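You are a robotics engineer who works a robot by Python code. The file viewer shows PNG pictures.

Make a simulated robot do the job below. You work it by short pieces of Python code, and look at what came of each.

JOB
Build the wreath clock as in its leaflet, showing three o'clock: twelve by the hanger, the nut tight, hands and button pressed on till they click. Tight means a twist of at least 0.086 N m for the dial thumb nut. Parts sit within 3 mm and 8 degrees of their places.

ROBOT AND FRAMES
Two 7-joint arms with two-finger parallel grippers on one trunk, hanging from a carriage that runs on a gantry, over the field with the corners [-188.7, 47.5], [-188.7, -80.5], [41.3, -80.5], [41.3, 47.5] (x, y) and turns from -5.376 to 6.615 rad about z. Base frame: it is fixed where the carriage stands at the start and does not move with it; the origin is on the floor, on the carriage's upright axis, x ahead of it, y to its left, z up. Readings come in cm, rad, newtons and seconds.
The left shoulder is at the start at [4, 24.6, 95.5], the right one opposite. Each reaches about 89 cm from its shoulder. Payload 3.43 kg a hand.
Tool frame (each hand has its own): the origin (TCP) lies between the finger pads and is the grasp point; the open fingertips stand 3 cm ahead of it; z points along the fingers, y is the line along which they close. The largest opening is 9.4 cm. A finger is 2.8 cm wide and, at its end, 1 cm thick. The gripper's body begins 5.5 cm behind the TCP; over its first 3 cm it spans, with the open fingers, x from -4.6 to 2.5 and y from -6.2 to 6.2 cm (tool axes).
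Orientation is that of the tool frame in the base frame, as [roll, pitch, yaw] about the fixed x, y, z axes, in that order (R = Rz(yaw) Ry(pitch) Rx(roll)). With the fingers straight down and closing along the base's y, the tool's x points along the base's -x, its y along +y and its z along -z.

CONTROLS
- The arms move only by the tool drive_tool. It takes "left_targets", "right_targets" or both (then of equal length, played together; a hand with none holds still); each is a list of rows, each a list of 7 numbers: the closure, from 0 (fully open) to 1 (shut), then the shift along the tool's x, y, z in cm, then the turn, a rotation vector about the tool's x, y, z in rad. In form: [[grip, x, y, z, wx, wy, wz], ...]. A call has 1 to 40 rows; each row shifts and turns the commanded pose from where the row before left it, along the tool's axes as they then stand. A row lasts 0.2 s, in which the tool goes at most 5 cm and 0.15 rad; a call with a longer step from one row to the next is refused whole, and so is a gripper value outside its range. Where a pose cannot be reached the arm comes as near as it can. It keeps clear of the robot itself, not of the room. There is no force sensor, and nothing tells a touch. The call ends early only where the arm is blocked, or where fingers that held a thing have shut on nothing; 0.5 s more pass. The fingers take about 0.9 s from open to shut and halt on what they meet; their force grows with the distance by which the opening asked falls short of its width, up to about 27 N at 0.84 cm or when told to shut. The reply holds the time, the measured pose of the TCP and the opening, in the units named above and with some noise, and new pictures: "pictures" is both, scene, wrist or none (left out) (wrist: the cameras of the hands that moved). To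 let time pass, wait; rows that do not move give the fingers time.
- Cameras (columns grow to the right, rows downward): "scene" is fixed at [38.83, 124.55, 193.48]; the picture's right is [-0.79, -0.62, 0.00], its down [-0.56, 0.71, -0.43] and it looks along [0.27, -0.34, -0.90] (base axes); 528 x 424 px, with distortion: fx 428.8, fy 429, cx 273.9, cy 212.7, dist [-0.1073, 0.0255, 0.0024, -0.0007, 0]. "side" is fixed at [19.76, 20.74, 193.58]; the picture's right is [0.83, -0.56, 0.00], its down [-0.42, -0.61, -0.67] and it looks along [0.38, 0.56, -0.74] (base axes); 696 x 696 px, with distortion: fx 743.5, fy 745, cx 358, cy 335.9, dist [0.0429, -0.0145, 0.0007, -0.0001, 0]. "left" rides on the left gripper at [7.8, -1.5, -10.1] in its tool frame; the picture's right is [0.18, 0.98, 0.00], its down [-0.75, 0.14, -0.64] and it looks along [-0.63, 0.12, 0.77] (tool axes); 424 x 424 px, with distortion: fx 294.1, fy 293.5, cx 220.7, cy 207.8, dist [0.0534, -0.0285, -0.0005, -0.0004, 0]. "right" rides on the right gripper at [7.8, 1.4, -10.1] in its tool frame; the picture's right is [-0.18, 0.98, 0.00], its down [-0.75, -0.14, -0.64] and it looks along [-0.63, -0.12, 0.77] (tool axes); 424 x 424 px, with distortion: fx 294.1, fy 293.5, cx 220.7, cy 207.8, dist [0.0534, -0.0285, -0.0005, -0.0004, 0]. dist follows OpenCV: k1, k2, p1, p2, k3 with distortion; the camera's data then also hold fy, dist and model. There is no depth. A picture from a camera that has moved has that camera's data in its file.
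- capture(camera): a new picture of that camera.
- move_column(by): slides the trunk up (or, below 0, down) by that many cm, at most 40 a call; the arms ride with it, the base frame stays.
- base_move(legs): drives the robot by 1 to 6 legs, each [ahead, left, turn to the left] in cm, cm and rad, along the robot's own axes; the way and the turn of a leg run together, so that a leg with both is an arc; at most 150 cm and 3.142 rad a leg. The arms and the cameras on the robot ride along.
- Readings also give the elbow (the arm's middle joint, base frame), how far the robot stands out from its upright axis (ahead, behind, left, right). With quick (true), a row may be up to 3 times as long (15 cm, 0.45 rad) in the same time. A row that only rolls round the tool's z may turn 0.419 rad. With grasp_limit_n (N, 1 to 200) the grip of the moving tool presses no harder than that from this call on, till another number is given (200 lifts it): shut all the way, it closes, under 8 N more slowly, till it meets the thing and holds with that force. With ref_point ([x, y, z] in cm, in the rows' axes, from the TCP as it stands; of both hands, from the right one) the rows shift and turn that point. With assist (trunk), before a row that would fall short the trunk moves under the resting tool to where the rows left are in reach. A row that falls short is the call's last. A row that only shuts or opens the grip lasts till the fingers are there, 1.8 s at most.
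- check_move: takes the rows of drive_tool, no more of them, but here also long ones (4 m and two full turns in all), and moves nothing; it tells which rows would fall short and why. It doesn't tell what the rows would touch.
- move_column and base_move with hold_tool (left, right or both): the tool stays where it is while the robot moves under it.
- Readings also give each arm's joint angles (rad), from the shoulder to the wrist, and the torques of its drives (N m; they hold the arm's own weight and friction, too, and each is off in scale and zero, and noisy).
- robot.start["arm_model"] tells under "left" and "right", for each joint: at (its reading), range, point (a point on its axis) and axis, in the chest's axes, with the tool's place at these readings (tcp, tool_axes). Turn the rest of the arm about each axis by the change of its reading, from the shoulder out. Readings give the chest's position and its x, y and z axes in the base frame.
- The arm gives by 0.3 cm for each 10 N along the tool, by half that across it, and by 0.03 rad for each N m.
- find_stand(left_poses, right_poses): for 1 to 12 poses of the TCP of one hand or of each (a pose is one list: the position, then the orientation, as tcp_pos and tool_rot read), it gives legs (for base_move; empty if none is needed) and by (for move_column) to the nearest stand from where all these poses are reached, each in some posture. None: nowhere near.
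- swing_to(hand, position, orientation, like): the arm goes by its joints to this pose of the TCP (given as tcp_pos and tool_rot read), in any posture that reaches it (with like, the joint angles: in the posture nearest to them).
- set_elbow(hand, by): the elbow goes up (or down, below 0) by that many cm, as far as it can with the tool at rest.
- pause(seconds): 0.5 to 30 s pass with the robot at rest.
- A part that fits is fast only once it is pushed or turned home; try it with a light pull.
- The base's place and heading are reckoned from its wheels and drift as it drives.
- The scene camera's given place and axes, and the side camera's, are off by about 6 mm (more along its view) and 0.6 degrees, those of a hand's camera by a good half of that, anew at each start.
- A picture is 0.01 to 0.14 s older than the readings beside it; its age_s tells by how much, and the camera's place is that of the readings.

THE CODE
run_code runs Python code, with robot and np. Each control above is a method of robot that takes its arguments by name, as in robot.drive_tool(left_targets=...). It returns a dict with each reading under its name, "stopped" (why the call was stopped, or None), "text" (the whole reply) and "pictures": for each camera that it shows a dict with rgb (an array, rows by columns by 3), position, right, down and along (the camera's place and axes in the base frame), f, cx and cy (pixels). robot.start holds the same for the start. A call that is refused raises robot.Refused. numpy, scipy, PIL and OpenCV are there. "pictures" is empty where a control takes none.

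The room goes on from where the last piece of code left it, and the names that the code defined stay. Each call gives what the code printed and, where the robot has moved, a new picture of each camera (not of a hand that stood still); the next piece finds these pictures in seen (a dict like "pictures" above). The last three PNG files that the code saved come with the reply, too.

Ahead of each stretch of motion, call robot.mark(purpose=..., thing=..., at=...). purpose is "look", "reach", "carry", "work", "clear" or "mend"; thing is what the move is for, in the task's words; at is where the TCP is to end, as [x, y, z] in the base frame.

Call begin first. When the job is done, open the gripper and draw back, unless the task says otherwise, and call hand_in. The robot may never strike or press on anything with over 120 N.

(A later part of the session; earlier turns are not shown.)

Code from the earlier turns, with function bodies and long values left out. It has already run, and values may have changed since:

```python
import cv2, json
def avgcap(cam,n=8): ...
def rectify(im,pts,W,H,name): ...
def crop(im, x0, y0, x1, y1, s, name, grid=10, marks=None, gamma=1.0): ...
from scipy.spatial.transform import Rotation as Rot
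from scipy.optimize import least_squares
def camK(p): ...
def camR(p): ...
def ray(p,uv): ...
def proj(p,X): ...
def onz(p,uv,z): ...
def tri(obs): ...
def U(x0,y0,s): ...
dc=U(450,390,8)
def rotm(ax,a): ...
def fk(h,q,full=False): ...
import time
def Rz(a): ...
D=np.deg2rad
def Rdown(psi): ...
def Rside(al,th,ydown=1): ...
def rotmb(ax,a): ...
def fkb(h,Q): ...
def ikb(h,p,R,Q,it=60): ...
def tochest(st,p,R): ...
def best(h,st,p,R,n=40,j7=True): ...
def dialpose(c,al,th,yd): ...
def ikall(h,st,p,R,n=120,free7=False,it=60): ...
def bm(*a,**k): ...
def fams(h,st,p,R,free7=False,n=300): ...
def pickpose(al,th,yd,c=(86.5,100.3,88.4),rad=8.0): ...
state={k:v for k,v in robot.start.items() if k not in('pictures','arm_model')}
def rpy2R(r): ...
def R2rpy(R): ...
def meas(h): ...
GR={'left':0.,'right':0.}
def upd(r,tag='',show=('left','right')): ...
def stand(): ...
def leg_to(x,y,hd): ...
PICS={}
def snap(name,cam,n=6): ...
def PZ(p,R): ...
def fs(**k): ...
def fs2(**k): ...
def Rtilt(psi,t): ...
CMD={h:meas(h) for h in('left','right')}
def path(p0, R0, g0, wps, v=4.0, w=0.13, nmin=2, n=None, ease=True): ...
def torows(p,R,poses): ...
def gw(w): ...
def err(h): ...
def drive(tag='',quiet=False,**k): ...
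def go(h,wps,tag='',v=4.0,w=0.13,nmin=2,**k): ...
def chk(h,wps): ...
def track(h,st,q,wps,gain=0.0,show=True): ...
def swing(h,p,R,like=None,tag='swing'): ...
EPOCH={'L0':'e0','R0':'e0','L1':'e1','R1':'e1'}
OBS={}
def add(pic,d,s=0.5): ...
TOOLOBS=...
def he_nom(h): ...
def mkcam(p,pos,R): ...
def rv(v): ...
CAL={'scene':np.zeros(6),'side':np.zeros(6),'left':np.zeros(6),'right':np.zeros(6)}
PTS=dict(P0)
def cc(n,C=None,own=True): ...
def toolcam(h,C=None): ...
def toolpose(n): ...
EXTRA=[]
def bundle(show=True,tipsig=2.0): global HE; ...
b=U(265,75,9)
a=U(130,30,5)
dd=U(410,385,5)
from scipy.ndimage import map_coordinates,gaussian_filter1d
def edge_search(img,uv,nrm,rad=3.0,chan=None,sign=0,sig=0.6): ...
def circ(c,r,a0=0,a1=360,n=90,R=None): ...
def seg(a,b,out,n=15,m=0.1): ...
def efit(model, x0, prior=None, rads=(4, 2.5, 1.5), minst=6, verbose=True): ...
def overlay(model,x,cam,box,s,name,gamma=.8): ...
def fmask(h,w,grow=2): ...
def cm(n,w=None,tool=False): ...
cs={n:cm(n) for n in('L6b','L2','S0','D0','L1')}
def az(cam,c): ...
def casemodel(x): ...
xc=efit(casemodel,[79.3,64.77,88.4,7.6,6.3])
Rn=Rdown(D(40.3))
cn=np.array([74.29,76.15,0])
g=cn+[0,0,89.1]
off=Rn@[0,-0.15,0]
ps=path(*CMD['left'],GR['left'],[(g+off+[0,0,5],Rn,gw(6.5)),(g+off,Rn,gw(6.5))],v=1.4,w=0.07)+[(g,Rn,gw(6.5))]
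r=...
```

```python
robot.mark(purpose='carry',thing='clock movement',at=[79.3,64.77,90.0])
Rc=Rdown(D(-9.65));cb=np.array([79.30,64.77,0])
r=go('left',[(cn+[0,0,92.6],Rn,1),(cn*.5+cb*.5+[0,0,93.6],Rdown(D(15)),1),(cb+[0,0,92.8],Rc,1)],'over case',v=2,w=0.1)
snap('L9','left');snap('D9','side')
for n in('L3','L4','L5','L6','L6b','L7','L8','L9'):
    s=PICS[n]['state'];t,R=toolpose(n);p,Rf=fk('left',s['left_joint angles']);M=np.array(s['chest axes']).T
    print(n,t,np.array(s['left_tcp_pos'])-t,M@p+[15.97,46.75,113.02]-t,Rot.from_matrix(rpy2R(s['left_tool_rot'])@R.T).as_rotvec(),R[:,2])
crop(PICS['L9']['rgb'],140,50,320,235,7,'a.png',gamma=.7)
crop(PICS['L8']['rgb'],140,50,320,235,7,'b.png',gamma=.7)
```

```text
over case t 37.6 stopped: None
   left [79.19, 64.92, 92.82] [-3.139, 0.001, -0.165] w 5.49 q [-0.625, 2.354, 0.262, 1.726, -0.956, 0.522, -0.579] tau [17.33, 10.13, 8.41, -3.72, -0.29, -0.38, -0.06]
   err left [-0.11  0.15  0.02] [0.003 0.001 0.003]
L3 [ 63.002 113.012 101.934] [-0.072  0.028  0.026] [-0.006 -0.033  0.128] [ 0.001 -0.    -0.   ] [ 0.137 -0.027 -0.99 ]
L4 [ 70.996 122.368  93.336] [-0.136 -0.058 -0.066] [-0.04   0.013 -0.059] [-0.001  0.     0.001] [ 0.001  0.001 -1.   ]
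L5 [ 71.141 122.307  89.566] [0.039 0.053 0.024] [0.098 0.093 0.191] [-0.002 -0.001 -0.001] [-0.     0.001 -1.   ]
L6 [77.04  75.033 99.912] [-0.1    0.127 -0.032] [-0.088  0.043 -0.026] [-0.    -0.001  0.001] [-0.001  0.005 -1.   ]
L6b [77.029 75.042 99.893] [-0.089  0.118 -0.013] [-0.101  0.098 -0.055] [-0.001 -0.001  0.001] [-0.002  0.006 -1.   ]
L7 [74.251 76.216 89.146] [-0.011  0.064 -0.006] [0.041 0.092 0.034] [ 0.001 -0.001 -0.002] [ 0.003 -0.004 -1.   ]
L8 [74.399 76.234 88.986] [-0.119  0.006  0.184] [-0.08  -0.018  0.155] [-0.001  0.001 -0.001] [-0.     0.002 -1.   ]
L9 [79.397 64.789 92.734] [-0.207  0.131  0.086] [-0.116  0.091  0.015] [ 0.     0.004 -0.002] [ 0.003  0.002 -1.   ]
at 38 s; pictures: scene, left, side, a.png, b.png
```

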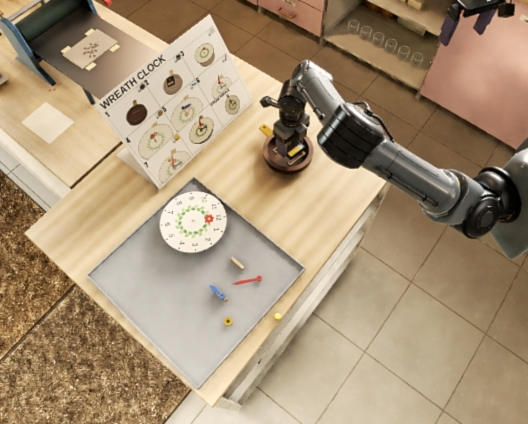

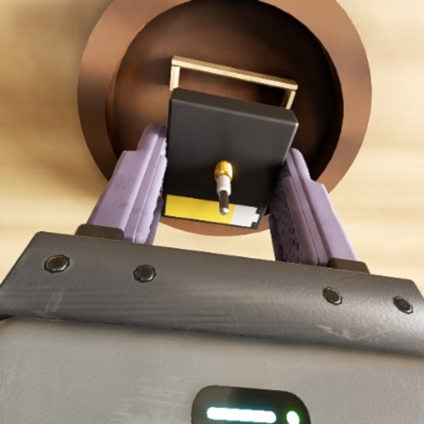

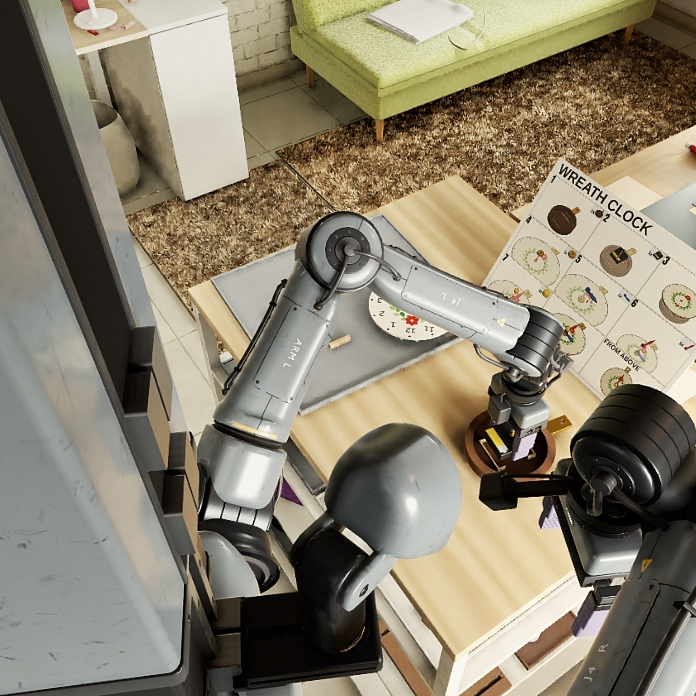

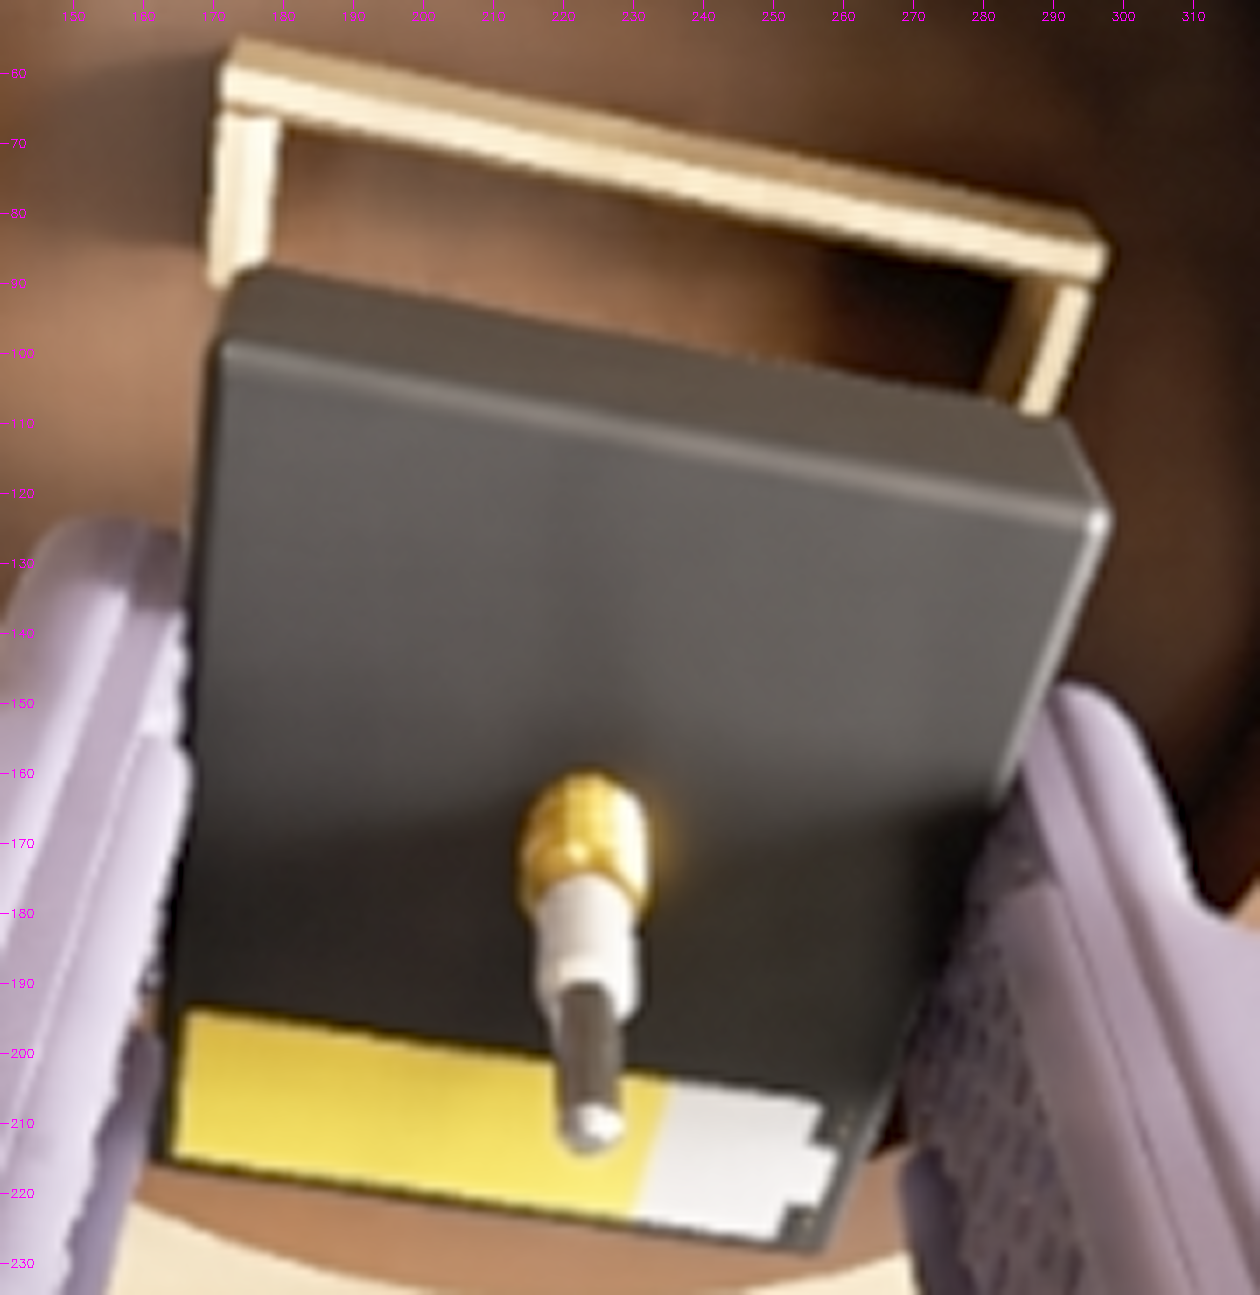

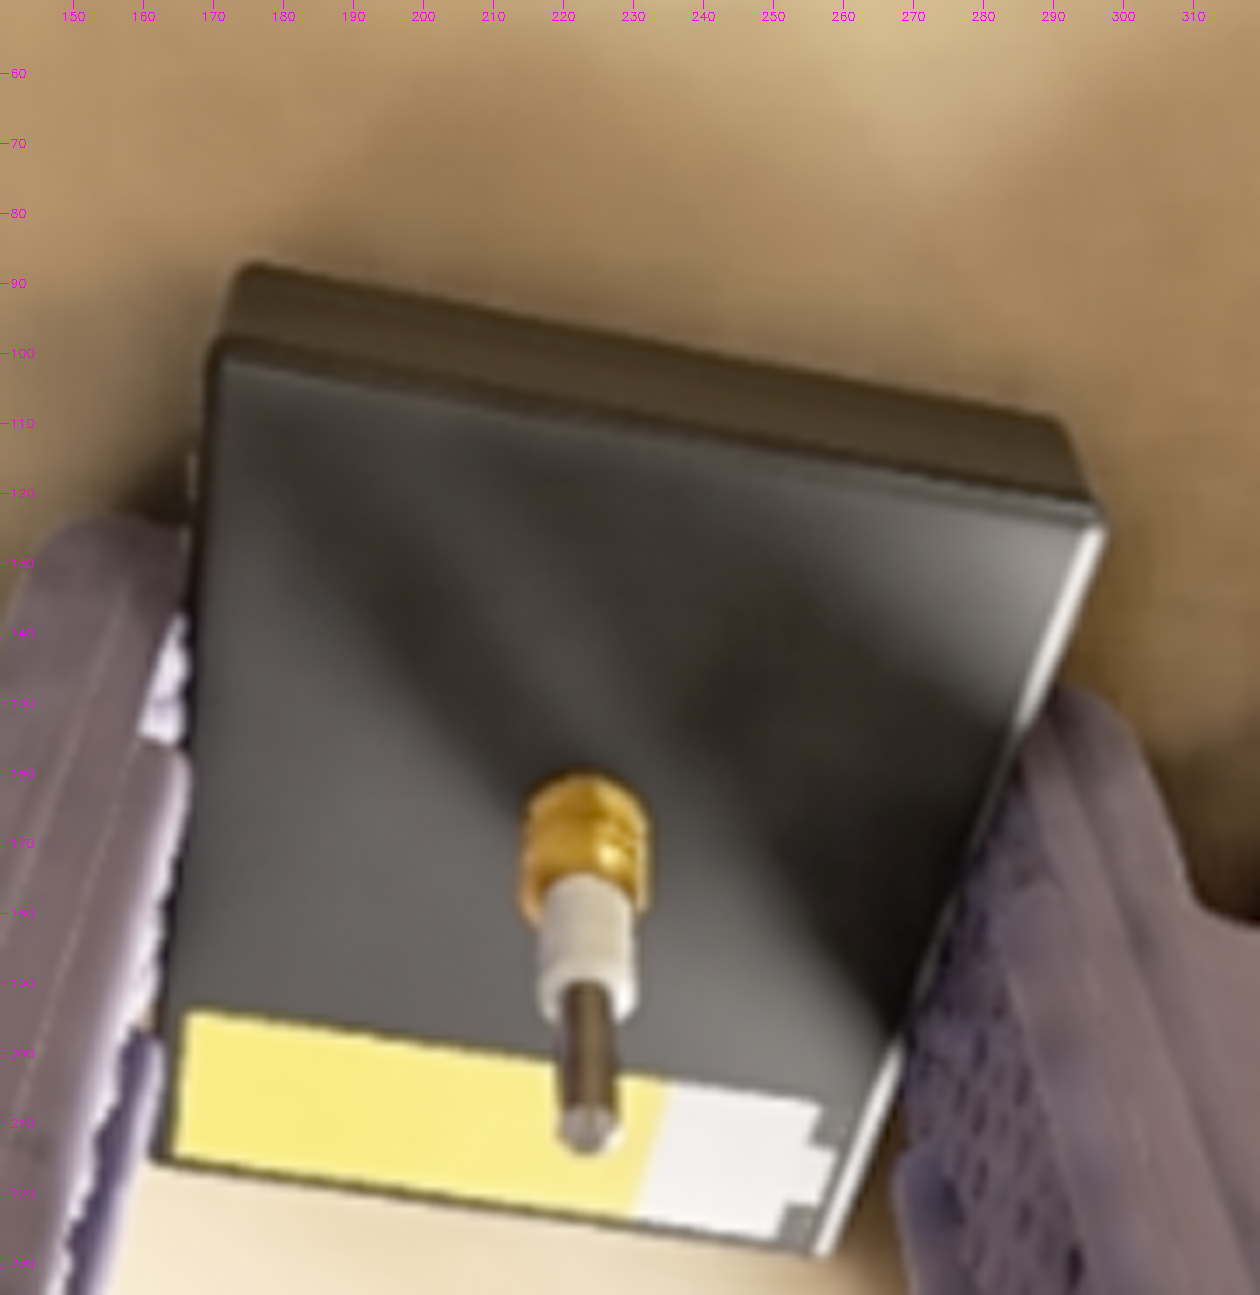

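```python
def he_nom(h):
    L=[(rpy2R(p['state'][h+'_tool_rot']),np.array(p['state'][h+'_tcp_pos']),p) for p in PICS.values() if p['cam']==h]
    A=[np.c_[R,np.eye(3)]/.06 for R,x,p in L]+[np.c_[np.eye(3),np.zeros((3,3))]/.03,np.c_[np.zeros((3,3)),np.eye(3)]/.1]
    b=[(p['position']-x)/.06 for R,x,p in L]+[np.array([7.8,-1.5,-10.1] if h=='left' else [7.8,1.4,-10.1])/.03,np.zeros(3)]
    s=np.linalg.lstsq(np.vstack(A),np.concatenate(b),rcond=None)[0]
    return s[:3],Rot.from_matrix([R.T@camR(p) for R,x,p in L]).mean().as_matrix()
def undist(p,uv): return np.c_[cv2.undistortPointsIter(np.array(uv,np.float64)[:,None],camK(p),np.array(p['dist'],float),None,None,(3,50,1e-10))[:,0],np.ones(len(uv))]
CIRC={}   # (pic,centre name,radius name,idx)->normalised rays
def addcirc(n,cname,rname,idx,arcs,w=None,keep=14,rad=2.5):
    c=cm(n,w);out=[]
    for a0,a1,o in arcs:
        P,T,O=circ(PTS[cname],PTS[rname][idx],a0,a1,max(5,int(abs(a1-a0)/3)));uv=proj(c,P);t=proj(c,P+.01*T)-uv;t/=np.linalg.norm(t,axis=1)[:,None];nn=np.c_[t[:,1],-t[:,0]]
        nn*=np.sign(((proj(c,P+.01*O)-uv)*nn).sum(1))[:,None]
        e,s=edge_search(c['rgb'],uv,nn,rad,o.get('chan'),o.get('sign',0));ok=s>8
        if 'mask' in c: ok&=~c['mask'][np.clip(uv[:,1].round().astype(int),0,423),np.clip(uv[:,0].round().astype(int),0,423)]
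        out.append(e[ok])
    e=np.concatenate(out)
    if len(e): CIRC[(n,cname,rname,idx)]=(undist(c,e),0.3*np.sqrt(max(1,len(e)/keep)))
def bundle(show=True,tipsig=1.5,picsig=(.02,.0005)):
    global HE
    HE={h:he_nom(h) for h in('left','right')}
    cnt={}
    for (n,k) in OBS: cnt[k]=cnt.get(k,0)+1
    ks=[k for k in cnt if cnt[k]>1];pics=sorted({n for n,k in OBS}|{k[0] for k in CIRC})
    for k in ks:
        if k not in PTS: PTS[k]=tri([(cc(n),OBS[(n,kk)][0]) for n,kk in OBS if kk==k])[0]
    for k in CIRC:
        for kk in k[1:3]:
            if kk not in ks: ks.append(kk)
    blocks={'scene':[.7]*3+[.012]*3,'side':[.7]*3+[.012]*3,'left':[.3,.3,.6]+[.006]*3,'right':[.3,.3,.6]+[.006]*3}
    for n in pics:
        if n in EPOCH: blocks[EPOCH[n]]=[.5,.5,.015]
        if PICS[n]['cam'] in('left','right'): blocks['pic'+n]=[picsig[0]]*3+[picsig[1]]*3
    x0=np.concatenate([CAL.get(b,np.zeros(len(s))) for b,s in blocks.items()]+[PTS[k] for k in ks]);sig=np.concatenate(list(blocks.values()))
    by={n:[k for k in ks if (n,k) in OBS] for n in pics};Pin=x0[len(sig):].copy()
    UV={n:np.array([OBS[(n,k)][0] for k in by[n]]) for n in pics};SG={n:np.array([OBS[(n,k)][1] for k in by[n]])[:,None] for n in pics}
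    def un(x):
        C={};i=0
        for b,s in blocks.items(): C[b]=x[i:i+len(s)];i+=len(s)
        return C,dict(zip(ks,x[i:].reshape(-1,3)))
    def f(x):
        C,P=un(x);r=[x[:len(sig)]/sig,(x[len(sig):]-Pin)/50];cams={n:cc(n,C) for n in pics}
        for n in pics:
            if by[n]: r.append(((proj(cams[n],[P[k] for k in by[n]])-UV[n])/SG[n]).ravel())
        for (n,cn_,rn,i),(N,s) in CIRC.items():
            c=cams[n];R=np.array([c['right'],c['down'],c['along']]);o=c['position'];c0=P[cn_]
            def rad(N): d=N@R;return np.linalg.norm((o+d*((c0[2]-o[2])/d[:,2:]))[:,:2]-c0[:2],axis=1)
            r0=rad(N);g=np.hypot(rad(N+[1e-4,0,0])-r0,rad(N+[0,1e-4,0])-r0)/1e-4/c['f'];r.append((r0-P[rn][i])/g/s)
        for h,L in TOOLOBS.items(): r.append(((proj(toolcam(h,C),[a for a,b in L])-[b for a,b in L])/tipsig).ravel())
        z=np.array([P['d%d'%i][2] for i in range(1,13)]);r.append((z-z.mean())/0.03)
        for g in EXTRA: r.append(np.ravel(g(P)))
        return np.concatenate(r)
    s=least_squares(f,x0,x_scale=np.r_[sig,np.ones(3*len(ks))*.3],loss='soft_l1',f_scale=1.5,max_nfev=15,ftol=1e-5)
    C,P=un(s.x);CAL.update(C);PTS.update(P);sd=np.sqrt(np.diag(np.linalg.inv(s.jac.T@s.jac)));Cs,Ps=un(sd)
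    print('cost',s.cost,len(s.fun)-len(s.x))
    for b in blocks:
        if not b.startswith('pic'): print(b,C[b].round(4),'+-',Cs[b].round(4))
    print({b[3:]:(np.abs(C[b])/blocks[b]).max().round(1).item() for b in blocks if b.startswith('pic')})
    for h,L in TOOLOBS.items(): print(h,'tips',(proj(toolcam(h),[a for a,b in L])-[b for a,b in L]).round(1).tolist())
    for k in ks:
        if show is True or k in show: print(k,P[k].round(3),Ps[k].round(2),{n:(proj(cc(n),P[k])[0]-OBS[(n,k)][0]).round(1).tolist() for n in pics if (n,k) in OBS})
PTS['case']=xc[:3];PTS['caseR']=np.r_[xc[3:],0]
a=U(140,50,7)
add('L9',{'br1':a(222,62),'br2':a(1110,243)},0.4)
for n in('L6b','L2','S0','D0','L1','L9'):
    A=az(cc(n),xc[:3]);near=n in('L6b','L9')
    addcirc(n,'case','caseR',0,[(A+80,A+280,{})]+([(A-70,A+70,{'sign':-1})] if n=='L6b' else [(A+45,A+80,{}),(A-80,A-45,{})] if n=='L9' else []))
    addcirc(n,'case','caseR',1,[(A-100,A+100,{})]+([(A+100,A+260,{'sign':1})] if near else []))
t0=time.time();bundle(show=['case','caseR','br1','br2','br3','br4','n1']);print(time.time()-t0,HE['left'][0])
```

```text
cost 207.07849844395741 1067
scene [-0.549  0.083  0.062  0.009  0.01   0.003] +- [0.444 0.47  0.193 0.004 0.004 0.002]
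side [-0.067  0.409  0.27  -0.005 -0.003 -0.002] +- [0.324 0.344 0.194 0.002 0.002 0.002]
left [-0.035  0.092 -0.061  0.     0.003 -0.002] +- [0.037 0.043 0.08  0.001 0.001 0.001]
right [-0.326  0.348  1.216 -0.003 -0.001 -0.001] +- [0.098 0.098 0.104 0.006 0.006 0.005]
e0 [ 0.116 -0.011  0.   ] +- [0.273 0.38  0.011]
e1 [-0.213  0.121 -0.001] +- [0.089 0.124 0.002]
{'L0': 0.0, 'L1': 0.1, 'L2': 0.8, 'L3': 0.6, 'L4': 0.8, 'L6': 0.1, 'L6b': 3.8, 'L9': 1.3}
left tips [[0.9, 0.4], [1.0, 1.7], [-0.0, 0.0], [-0.5, 1.4], [0.8, -0.2], [-0.7, -0.8]]
right tips [[-0.2, -0.7], [1.1, 1.3], [-0.5, -1.0], [-0.4, 1.3]]
br1 [83.519 67.281 87.627] [0.04 0.03 0.08] {'D0': [0.0, -0.2], 'L1': [-0.6, 0.2], 'L2': [-0.0, -0.2], 'L6b': [0.2, -0.6], 'L9': [0.1, 0.4], 'S0': [-0.3, 0.1]}
br2 [82.498 61.036 87.627] [0.05 0.04 0.08] {'D0': [0.7, -0.2], 'L1': [-0.5, 0.2], 'L2': [-0.2, -0.4], 'L6b': [0.2, -1.2], 'L9': [0.1, 0.5], 'S0': [-0.4, -0.0]}
br3 [75.222 62.22  87.635] [0.05 0.06 0.08] {'D0': [-0.4, 0.3], 'L1': [-0.3, -0.2], 'L2': [-1.1, -0.2], 'L6b': [-0.0, -0.4], 'S0': [0.4, -0.1]}
br4 [76.274 68.473 87.629] [0.05 0.04 0.08] {'D0': [-0.2, -0.1], 'L1': [0.4, 0.2], 'L2': [-0.2, -0.3], 'L6b': [0.1, 0.0], 'S0': [-0.2, 0.4]}
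n1 [78.509 76.103 87.538] [0.05 0.05 0.1 ] {'D6': [0.6, 0.0], 'L6': [-0.3, 0.1]}
case [79.842 64.696 88.427] [0.04 0.03 0.08] {}
caseR [7.454 6.144 0.   ] [ 0.01  0.01 50.  ] {}
2.576357841491699 [  7.78   -1.455 -10.103]
at 38 s; pictures: none, as the robot has not moved
```

```python
bundle.__defaults__=(True,1.5,(.04,.0015))
bundle(show=['case','caseR','br1','br2','br3','br4','n1','mv1','mv1b'])
c9=cm('L9');t9,R9=toolpose('L9')
# movement top-face model from first location
Rm_=Rz(np.arctan2(*(PTS['mv1']+PTS['mv2']-PTS['mv3']-PTS['mv4'])[[1,0]]));cm0=np.mean([PTS['mv'+k] for k in '1234'],0)
loc={k:Rm_.T@(PTS[k]-cm0) for k in('mv1','mv2','mv3','mv4','bat1','bat2','mv1b','mv2b')};print(loc)
ob={'mv2':a(210,334),'mv1':a(1116,511),'mv3':a(147,1163),'mv4':a(827,1255),'bat1':a(186,1010),'bat2':a(172,1152),'mv2b':a(237,259),'mv1b':a(1063,418)}
def f(x): return np.r_[(proj(c9,[x[:3]+Rz(x[3])@loc[k] for k in ob])-list(ob.values())).ravel()]
s=least_squares(f,[79.3,64.8,91.2,D(-9.6)]);xm=s.x;print(xm,np.degrees(xm[3]),s.fun.round(1),'in tool',R9.T@(xm[:3]-t9))
cb=np.mean([PTS['br'+k] for k in '1234'],0);d=PTS['br1']+PTS['br2']-PTS['br3']-PTS['br4'];e=PTS['br1']-PTS['br2']-PTS['br3']+PTS['br4']
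print('bracket',cb,np.degrees(np.arctan2(d[1],d[0])),np.degrees(np.arctan2(e[1],e[0]))-90)
Mb=Rz(D(-9.45))
for nm,uv in dict(o1=a(222,62),o2=a(1110,243),i1=a(250,103),i2=a(1066,278),s1=a(207,287),s2=a(1050,418),s2i=a(1020,410)).items(): print(nm,Mb.T@(onz(c9,uv,cb[2])-cb))
print('mv in bracket frame',[ (Mb.T@(onz(c9,ob[k],xm[2])-cb)).round(2) for k in('mv1','mv2','mv3','mv4')])
crop(PICS['L9']['rgb'],200,152,250,222,16,'a.png',grid=5)
```

```text
cost 198.99426363913102 1067
scene [-0.512  0.076  0.078  0.009  0.009  0.004] +- [0.448 0.473 0.207 0.004 0.004 0.002]
side [-0.008  0.49   0.269 -0.004 -0.004 -0.002] +- [0.339 0.359 0.213 0.003 0.003 0.002]
left [-0.045  0.091 -0.066 -0.     0.003 -0.002] +- [0.043 0.046 0.086 0.002 0.002 0.002]
right [-0.326  0.348  1.216 -0.003 -0.001 -0.001] +- [0.098 0.098 0.104 0.006 0.006 0.005]
e0 [ 0.101 -0.006  0.   ] +- [0.286 0.382 0.011]
e1 [-0.192  0.102 -0.001] +- [0.16  0.19  0.002]
{'L0': 0.0, 'L1': 0.3, 'L2': 1.1, 'L3': 0.5, 'L4': 0.8, 'L6': 0.2, 'L6b': 1.1, 'L9': 1.2}
left tips [[1.0, 0.3], [1.1, 1.7], [0.0, -0.1], [-0.4, 1.3], [0.9, -0.3], [-0.7, -0.9]]
right tips [[-0.2, -0.7], [1.1, 1.3], [-0.5, -1.0], [-0.4, 1.3]]
mv1 [ 68.475 125.621  88.01 ] [0.08 0.06 0.12] {'D0': [-0.2, -0.8], 'L1': [0.6, -0.1], 'L3': [0.6, 0.1], 'L4': [-0.2, -0.4], 'S0': [-0.9, 0.0]}
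br1 [83.511 67.288 87.638] [0.05 0.05 0.1 ] {'D0': [0.0, -0.2], 'L1': [-0.6, 0.2], 'L2': [-0.0, -0.2], 'L6b': [0.3, -0.5], 'L9': [0.0, 0.4], 'S0': [-0.3, 0.1]}
br2 [82.489 61.049 87.639] [0.06 0.05 0.1 ] {'D0': [0.7, -0.2], 'L1': [-0.5, 0.2], 'L2': [-0.2, -0.4], 'L6b': [0.1, -1.1], 'L9': [0.1, 0.4], 'S0': [-0.4, -0.0]}
br3 [75.221 62.23  87.646] [0.07 0.06 0.1 ] {'D0': [-0.3, 0.3], 'L1': [-0.3, -0.2], 'L2': [-1.1, -0.2], 'L6b': [-0.0, -0.4], 'S0': [0.3, -0.2]}
br4 [76.269 68.48  87.641] [0.06 0.05 0.1 ] {'D0': [-0.2, -0.1], 'L1': [0.4, 0.2], 'L2': [-0.2, -0.3], 'L6b': [0.1, 0.0], 'S0': [-0.2, 0.4]}
mv1b [ 68.464 125.629  86.474] [0.08 0.07 0.17] {'L3': [-0.1, -0.3], 'L4': [-0.2, 0.4]}
n1 [78.493 76.116 87.561] [0.06 0.06 0.12] {'D6': [0.6, 0.0], 'L6': [-0.4, 0.2]}
case [79.835 64.704 88.435] [0.05 0.04 0.09] {}
caseR [7.451 6.142 0.   ] [ 0.01  0.01 50.  ] {}
{'mv1': array([ 3.19 , -2.746, -0.005]), 'mv2': array([ 3.208,  2.746, -0.002]), 'mv3': array([-3.2  ,  2.738,  0.003]), 'mv4': array([-3.198, -2.738,  0.005]), 'bat1': array([-1.598,  2.533, -0.004]), 'bat2': array([-3.065,  2.552, -0.   ]), 'mv1b': array([ 3.202, -2.752, -1.541]), 'mv2b': array([ 3.223,  2.739, -1.504])}
[79.26  64.822 91.009 -0.162] -9.309870020414701 [-0.6  1.2 -0.5  0.5 -0.1 -0.2  0.4  0.3  0.2 -1.  -0.1  0.   0.3 -0.7  0.7 -0.4] in tool [-0.099  0.002  1.777]
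bracket [79.373 64.762 87.641] -9.2906869113219 -9.409778870275645
o1 [3.685 3.174 0.   ]
o2 [ 3.704 -3.139  0.   ]
i1 [3.468 2.967 0.   ]
i2 [ 3.418 -2.915  0.   ]
s1 [2.188 3.167 0.   ]
s2 [ 2.425 -3.151  0.   ]
s2i [ 2.442 -2.909  0.   ]
mv in bracket frame [array([ 3.1 , -2.71,  3.37]), array([3.13, 2.77, 3.37]), array([-3.34,  2.76,  3.37]), array([-3.3 , -2.68,  3.37])]
at 38 s; pictures: a.png
```

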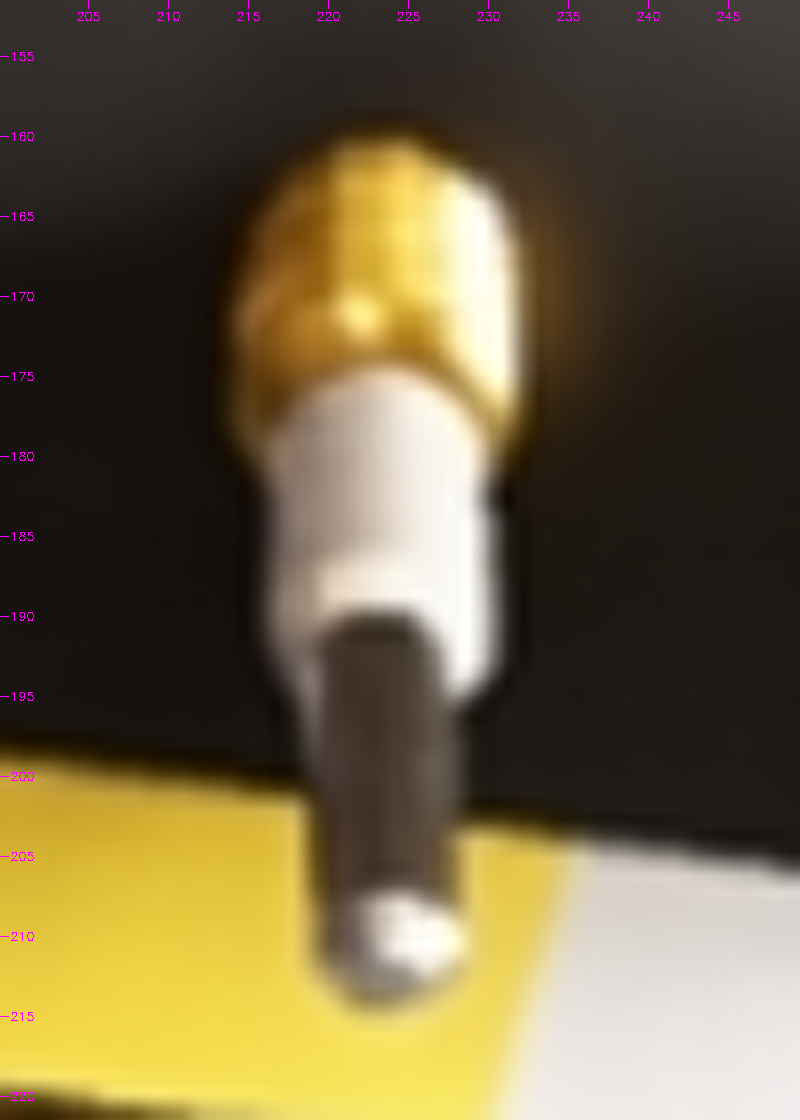

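```python
# shaft geometry from L9
pb=onz(c9,(223.2,160.0),xm[2]);print('bush near edge',Rz(xm[3]).T@(pb-xm[:3]))
sh=xm[:3]+Rz(xm[3])@[0.47,0,0]
for h_ in(0,.6,.7,.8,.9,1,1.6,1.7,1.8,1.9,2.6,2.7,2.8,2.9,3): print(h_,proj(c9,sh+[0,0,h_])[0].round(1),round(294/((sh+[0,0,h_]-c9['position'])@c9['along']),1))
p=CMD['left'][0]+np.r_[(cb-xm[:3])[:2],0]
r=go('left',[(p+[0,0,-1.3],Rc,1),(p+[0,0,-2.7],Rc,1)],'lower',v=0.6)
snap('L10','left');print(toolpose('L10')[0],toolpose('L10')[0]-t9)
crop(PICS['L10']['rgb'],140,50,320,235,7,'a.png',gamma=.7)
```

```text
bush near edge [0.836 0.058 0.   ]
0 [222.9 166.8] 21.0
0.6 [223.  173.8] 21.7
0.7 [223. 175.] 21.8
0.8 [223.  176.2] 22.0
0.9 [223.  177.4] 22.1
1 [223.  178.7] 22.2
1.6 [223.1 186.5] 23.0
1.7 [223.1 187.9] 23.2
1.8 [223.1 189.2] 23.3
1.9 [223.1 190.6] 23.5
2.6 [223.2 200.8] 24.5
2.7 [223.2 202.4] 24.7
2.8 [223.2 203.9] 24.8
2.9 [223.2 205.5] 25.0
3 [223.3 207.1] 25.1
lower t 39.1 stopped: None
   left [79.23, 64.88, 90.2] [-3.139, 0.0, -0.171] w 5.49 q [-0.688, 2.347, 0.265, 1.721, -0.913, 0.483, -0.571] tau [16.59, 9.36, 8.08, -3.6, -0.18, -0.14, -0.15]
   err left [-0.182  0.17   0.1  ] [ 0.003 -0.    -0.003]
[79.402 64.84  90.09 ] [ 0.049  0.037 -2.696]
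at 39 s; pictures: scene, left, side, a.png
```

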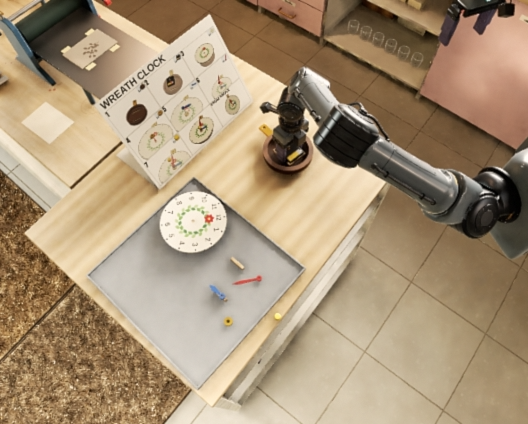

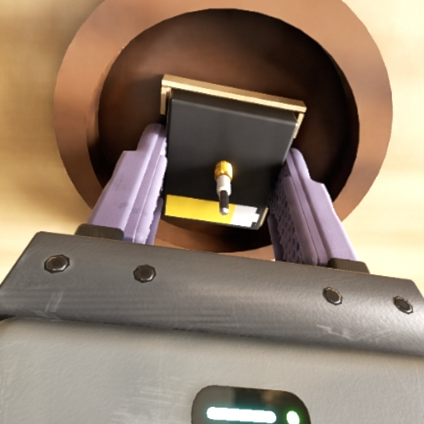

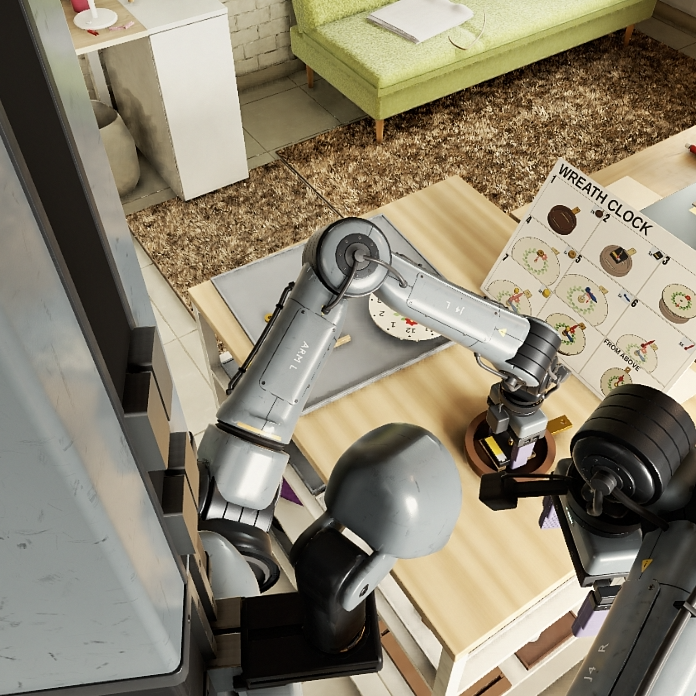

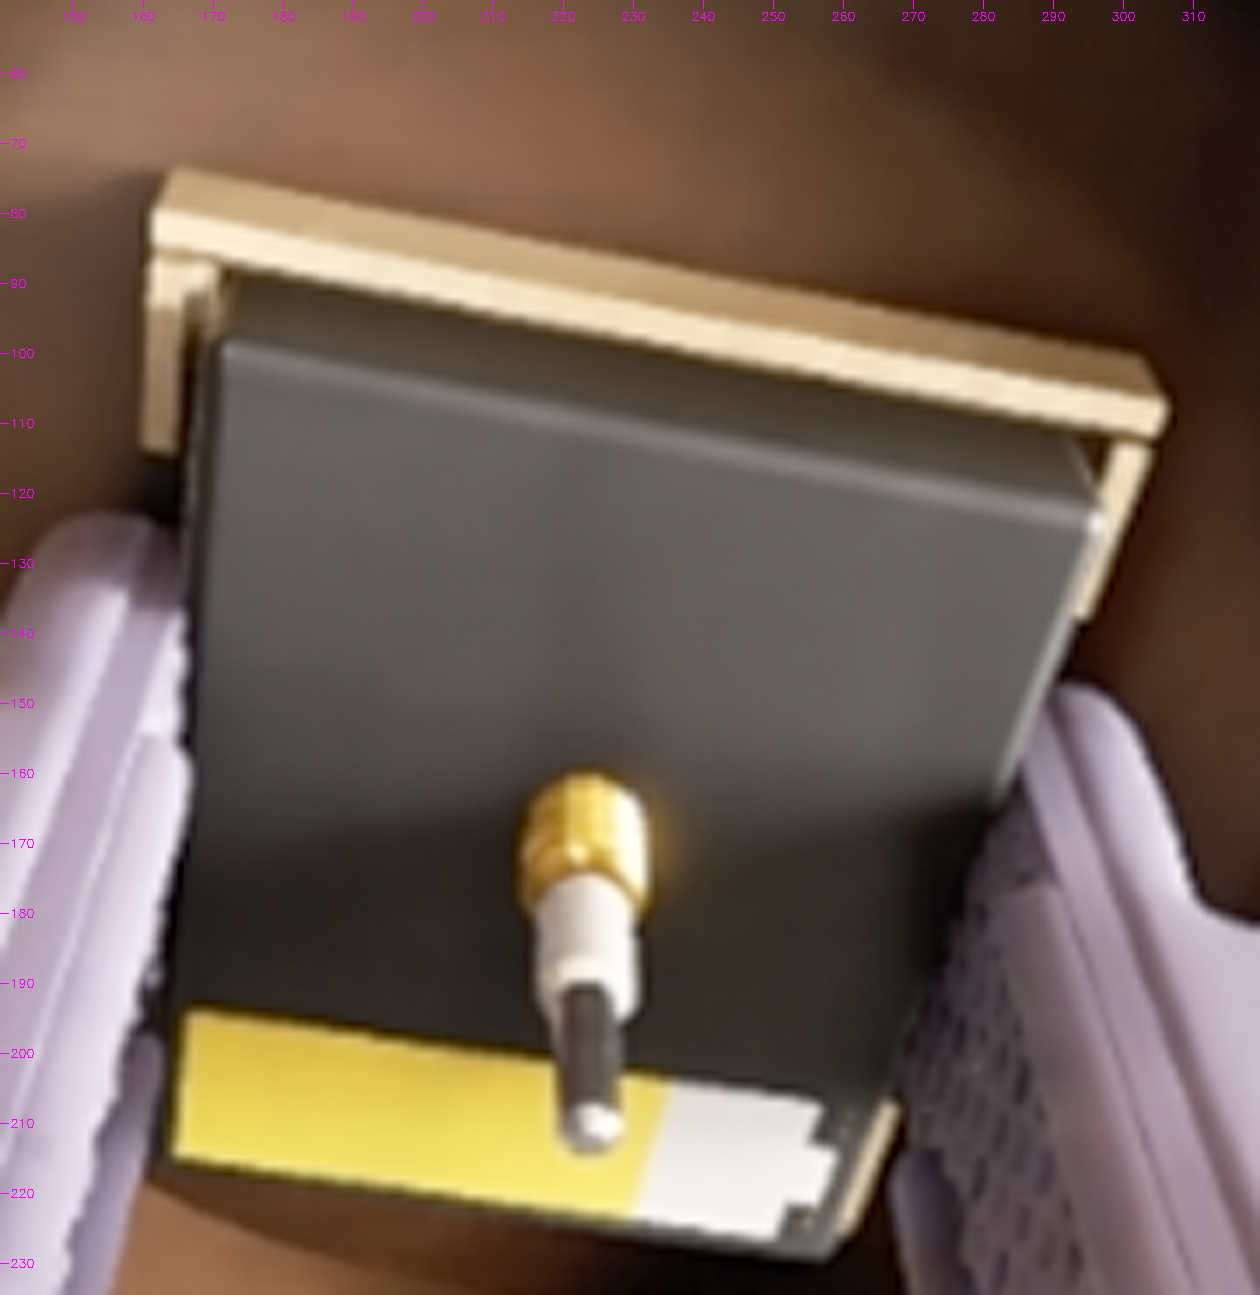

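```python
add('L10',{'br1':a(151,203),'br2':a(1173,400),'br1b':a(174,163),'br2b':a(1145,355)},0.4)
add('L9',{'br1b':a(237,35),'br2b':a(1086,210)},0.5)
for n in('L10',):
    A=az(cc(n),PTS['case'])
    addcirc(n,'case','caseR',0,[(A+40,A+320,{})]);addcirc(n,'case','caseR',1,[(A-100,A+100,{}),(A+100,A+260,{'sign':1})])
EXTRA.append(lambda P:np.r_[(P['br1']-P['br1b'])[:2],(P['br2']-P['br2b'])[:2]]/0.01)
bundle(show=['case','caseR','br1','br2','br1b','br2b','n1','mv1'])
c10=cm('L10')
s=least_squares(lambda x:(proj(c10,[x[:3]+Rz(x[3])@loc[k] for k in ob])-list(ob.values())).ravel(),[79.3,64.8,88.4,D(-9.6)]);xm=s.x;print(xm,np.degrees(xm[3]),'shaft',xm[:3]+Rz(xm[3])@[0.45,0,0])
```

```text
cost 226.82445326094717 1151
scene [-0.493  0.08   0.103  0.009  0.009  0.004] +- [0.444 0.473 0.205 0.004 0.004 0.002]
side [ 0.034  0.545  0.254 -0.004 -0.004 -0.002] +- [0.337 0.361 0.209 0.003 0.002 0.002]
left [-0.02   0.112 -0.06   0.001  0.002 -0.002] +- [0.04  0.045 0.083 0.002 0.002 0.002]
right [-0.326  0.348  1.216 -0.003 -0.001 -0.001] +- [0.098 0.098 0.104 0.006 0.006 0.005]
e0 [0.088 0.002 0.   ] +- [0.285 0.382 0.011]
e1 [-0.178  0.157 -0.001] +- [0.156 0.187 0.002]
{'L0': 0.0, 'L1': 0.2, 'L10': 1.8, 'L2': 0.7, 'L3': 0.5, 'L4': 0.9, 'L6': 0.2, 'L6b': 1.2, 'L9': 1.5}
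left tips [[0.8, 0.3], [0.9, 1.7], [-0.2, -0.1], [-0.6, 1.4], [0.7, -0.3], [-0.9, -0.9]]
right tips [[-0.2, -0.7], [1.1, 1.3], [-0.5, -1.0], [-0.4, 1.3]]
mv1 [ 68.476 125.642  87.991] [0.08 0.06 0.12] {'D0': [-0.2, -0.7], 'L1': [0.7, -0.1], 'L3': [0.6, 0.1], 'L4': [-0.2, -0.4], 'S0': [-0.9, 0.1]}
br1 [83.497 67.293 87.632] [0.05 0.04 0.09] {'D0': [0.0, -0.3], 'L1': [-0.6, 0.2], 'L10': [0.1, -0.2], 'L2': [-0.1, -0.2], 'L6b': [0.2, -0.1], 'L9': [-0.0, 0.6], 'S0': [-0.3, 0.1]}
br2 [82.458 61.075 87.641] [0.05 0.05 0.09] {'D0': [0.5, -0.3], 'L1': [-0.5, 0.2], 'L10': [0.1, -0.3], 'L2': [-0.2, -0.5], 'L6b': [-0.1, -0.6], 'L9': [-0.2, 1.1], 'S0': [-0.3, -0.0]}
n1 [78.492 76.112 87.539] [0.06 0.06 0.11] {'D6': [0.6, 0.0], 'L6': [-0.4, 0.2]}
br1b [83.496 67.29  86.827] [0.05 0.04 0.12] {'L10': [-0.2, -0.3], 'L9': [0.0, 0.3]}
br2b [82.457 61.079 86.841] [0.05 0.05 0.12] {'L10': [0.1, -0.5], 'L9': [0.1, 0.8]}
case [79.843 64.712 88.377] [0.05 0.04 0.09] {}
caseR [7.454 6.145 0.   ] [ 0.01  0.01 50.  ] {}
[79.344 64.763 88.395 -0.169] -9.670826619813798 shaft [79.787 64.687 88.395]
at 39 s; pictures: none, as the robot has not moved
```

```python
cd=np.mean([PTS['d%d'%i] for i in range(1,13)],0);print(cd,[round(float(np.linalg.norm(PTS['d%d'%i]-cd)),2) for i in range(1,13)])
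A12=np.angle(np.mean([np.exp(1j*(np.arctan2(*(PTS['d%d'%i]-cd)[[1,0]])+D(30*i))) for i in range(1,13)]));print('12 at',np.degrees(A12))
AH=np.arctan2(*(PTS['hanghole']-PTS['case'])[[1,0]]);print('hanger',np.degrees(AH),PTS['hanghole'])
cs={n:cm(n) for n in('L2','L3','S0','D0')}
def dialmodel(x):
    L=[]
    for n,c in cs.items():
        A=az(c,x[:3])
        if n=='L3': L+=[(c,circ(x[:3],x[3],A-30,A+70,40),{'sign':-1,'chan':[0,0,1],'rad':1.5})]
        else: L.append((c,circ(x[:3],x[3],A+80,A+280,60),{'sign':-1}))
    return L
xd=efit(dialmodel,np.r_[cd,9.15],prior=[.03,.03,.02,1])
c3=cs['L3'];A=az(c3,cd)
M=[(*u,col) for dz,col in((0,(0,255,0)),(-.3,(255,0,0)),(-.4,(0,0,255))) for u in proj(c3,circ(xd[:3]+[0,0,dz],xd[3],A-30,A+70,20)[0])]
crop(c3['rgb'],110,175,200,255,12,'a.png',marks=M)
tc=toolcam('left');o,d=ray(tc,(38,231.5));print('rail corner',o+d*(-5.5-o[2])/d[2],o+d*(2.5-o[0])/d[0])
for uv in((400.9,339),(416.5,341)):
    for dz in(-.4,-.8,-1.2): X=onz(cs['D0'],uv,cd[2]+dz);print('nub',dz,Rz(A12).T@(X-cd))
print('cabinet',[onz(cs['S0'],uv,0).round() for uv in((420,95),(527,175),(325,40))])
for k,uv in dict(h1=dc(920,197),h2=dc(978,272),h3=dc(812,345),h4=dc(752,263),h2b=dc(980,297)).items(): print(k,Rz(AH).T@(onz(cs['D0'],uv,88.3)-PTS['case']))
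```

```text
[85.824 99.35  88.83 ] [8.44, 8.46, 8.45, 8.46, 8.45, 8.47, 8.46, 8.46, 8.45, 8.46, 8.42, 8.45]
12 at -133.3250978028948
hanger -9.655391248537311 [90.26  62.939 88.506]
fit [85.833 99.352 88.817  9.038] sd [0.016 0.013 0.016 0.009] [(37, 0.01, 0.09), (13, -0.09, 0.09), (60, -0.1, 0.1), (60, 0.11, 0.11)]
rail corner [ 2.436 -4.56  -5.5  ] [ 2.5   -4.523 -5.557]
nub -0.4 [ 9.157 -1.437 -0.4  ]
nub -0.8 [ 8.799 -1.465 -0.8  ]
nub -1.2 [ 8.441 -1.493 -1.2  ]
nub -0.4 [ 9.186  1.522 -0.4  ]
nub -0.8 [ 8.828  1.506 -0.8  ]
nub -1.2 [ 8.47   1.489 -1.2  ]
cabinet [array([ 75., -66.,  -0.]), array([  1., -55.,   0.]), array([146., -69.,   0.])]
h1 [11.792  1.217 -0.077]
h2 [11.77  -0.925 -0.077]
h3 [ 7.485 -1.051 -0.077]
h4 [ 7.526  1.24  -0.077]
h2b [11.428 -1.478 -0.077]
at 39 s; pictures: a.png
```

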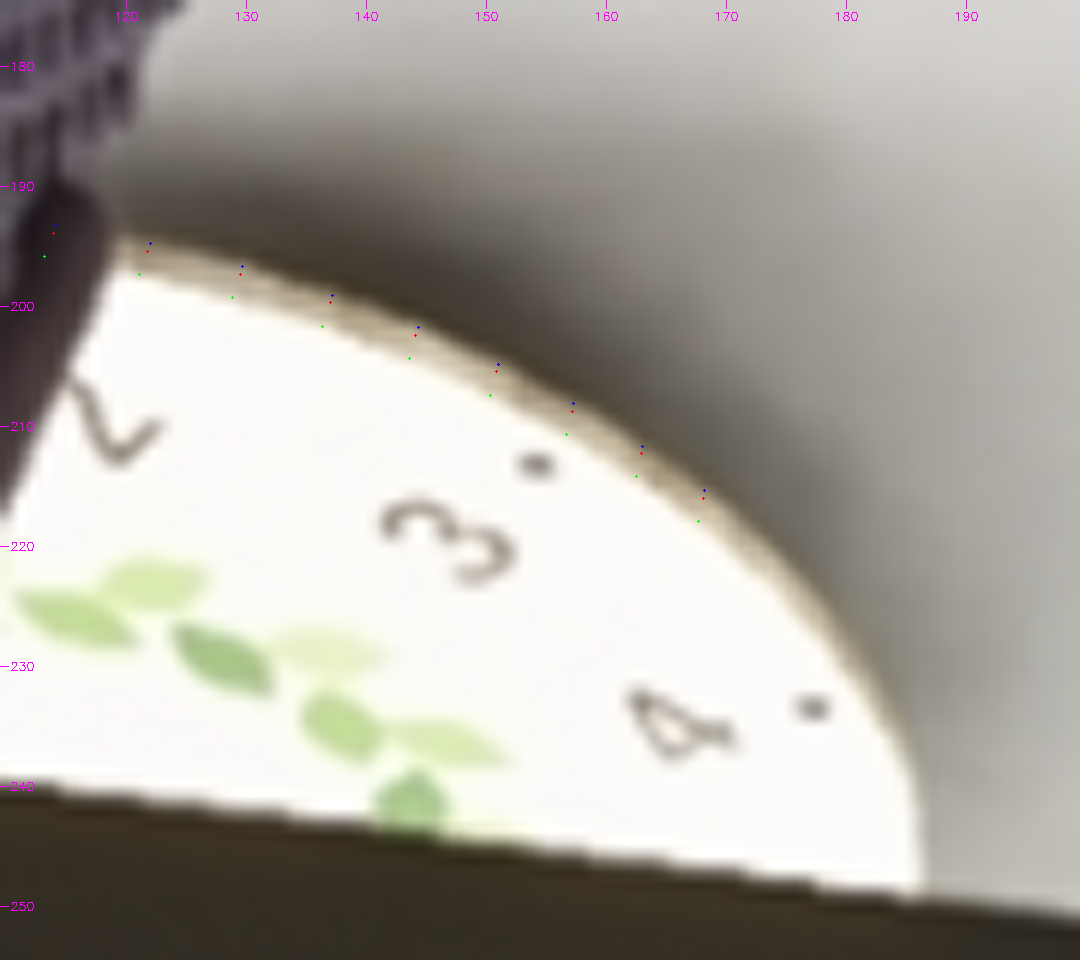

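```python
RD=9.0;TD=0.4
def pinch(cdial,al,th,w,s=1.2,under=0.0):
    # TCP so that the lower pad lies 'under' below the rim's lower corner, tips s past it
    R=Rside(al,th,1);corner=np.array(cdial)-RD*np.array([np.cos(al),np.sin(al),0])-[0,0,TD]
    return corner+R[:,2]*(s-3)-R[:,1]*(w/2-under),R
st=(15.97,46.75,np.arctan2(0.4564,0.8898),113.02);q=state['left_joint angles'];pc=CMD['left'][0]
for al in(-45,):
  pk=pinch(cd,D(al),D(26),2.0,under=.2)
  WA=[(pc+[0,0,7],Rc),((76,80,99),Rdown(D(60))),((72,95,99),Rdown(D(140))),((71,106,98),Rside(D(al-20),D(65),1)),(pk[0]+[-3,2.5,2.5],Rside(D(al),D(30),1)),pk]
  WB=[(pc+[0,0,7],Rc),((76,80,99),Rdown(D(-50))),((72,95,99),Rside(D(al+40),D(75),1)),((71,106,98),Rside(D(al+15),D(55),1)),(pk[0]+[-3,2.5,2.5],Rside(D(al),D(30),1)),pk]
  for Wx in(WA,WB):
    track('left',st,q,Wx,0.15);chk('left',Wx)
  fams('left',st,*pk);print();fams('left',st,*WA[-2])
```

```text
[79.4 64.7 97.1] [-1.14  2.57  1.27  1.79 -0.97  0.25 -0.89] err 0.874 margin 0.00
   [76. 80. 99.] [-1.14  2.57  1.27  1.63 -0.97  0.26  0.19] err 0.864 margin 0.00
   [72. 95. 99.] [-1.14  2.57  1.27  1.43 -0.97  0.27  1.39] err 0.638 margin 0.00
   [ 71. 106.  98.] [-1.14  2.57  0.84  1.03 -0.75  0.87  2.37] err 0.675 margin 0.00
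   [ 75.6 109.1  92.4] [-1.14  2.57  0.76  0.97 -0.39  0.96  2.74] err 0.576 margin 0.00
   [ 78.6 106.6  89.9] [-1.14  2.57  0.8   1.04 -0.39  0.88  2.74] err 0.689 margin 0.00
every row is in reach
   [79.4 64.7 97.1] [-1.14  2.57  1.27  1.79 -0.97  0.25 -0.89] err 0.874 margin 0.00
   [76. 80. 99.] [-1.14  2.57  1.27  1.8  -0.97  0.19 -1.2 ] err 0.856 margin 0.00
   [72. 95. 99.] [-1.14  2.57  1.15  1.35 -1.03  0.3  -2.84] err 0.865 margin 0.00
   [ 71. 106.  98.] [-1.07  2.57  0.58  1.13 -0.16  0.75 -2.95] err 0.249 margin 0.00
   [ 75.6 109.1  92.4] [-1.07  2.57  0.32  1.18  0.46  0.65 -2.8 ] err 0.460 margin 0.00
   [ 78.6 106.6  89.9] [-1.07  2.57  0.32  1.25  0.5   0.55 -2.79] err 0.548 margin 0.00
every row is in reach
at 39 s; pictures: scene, side
```

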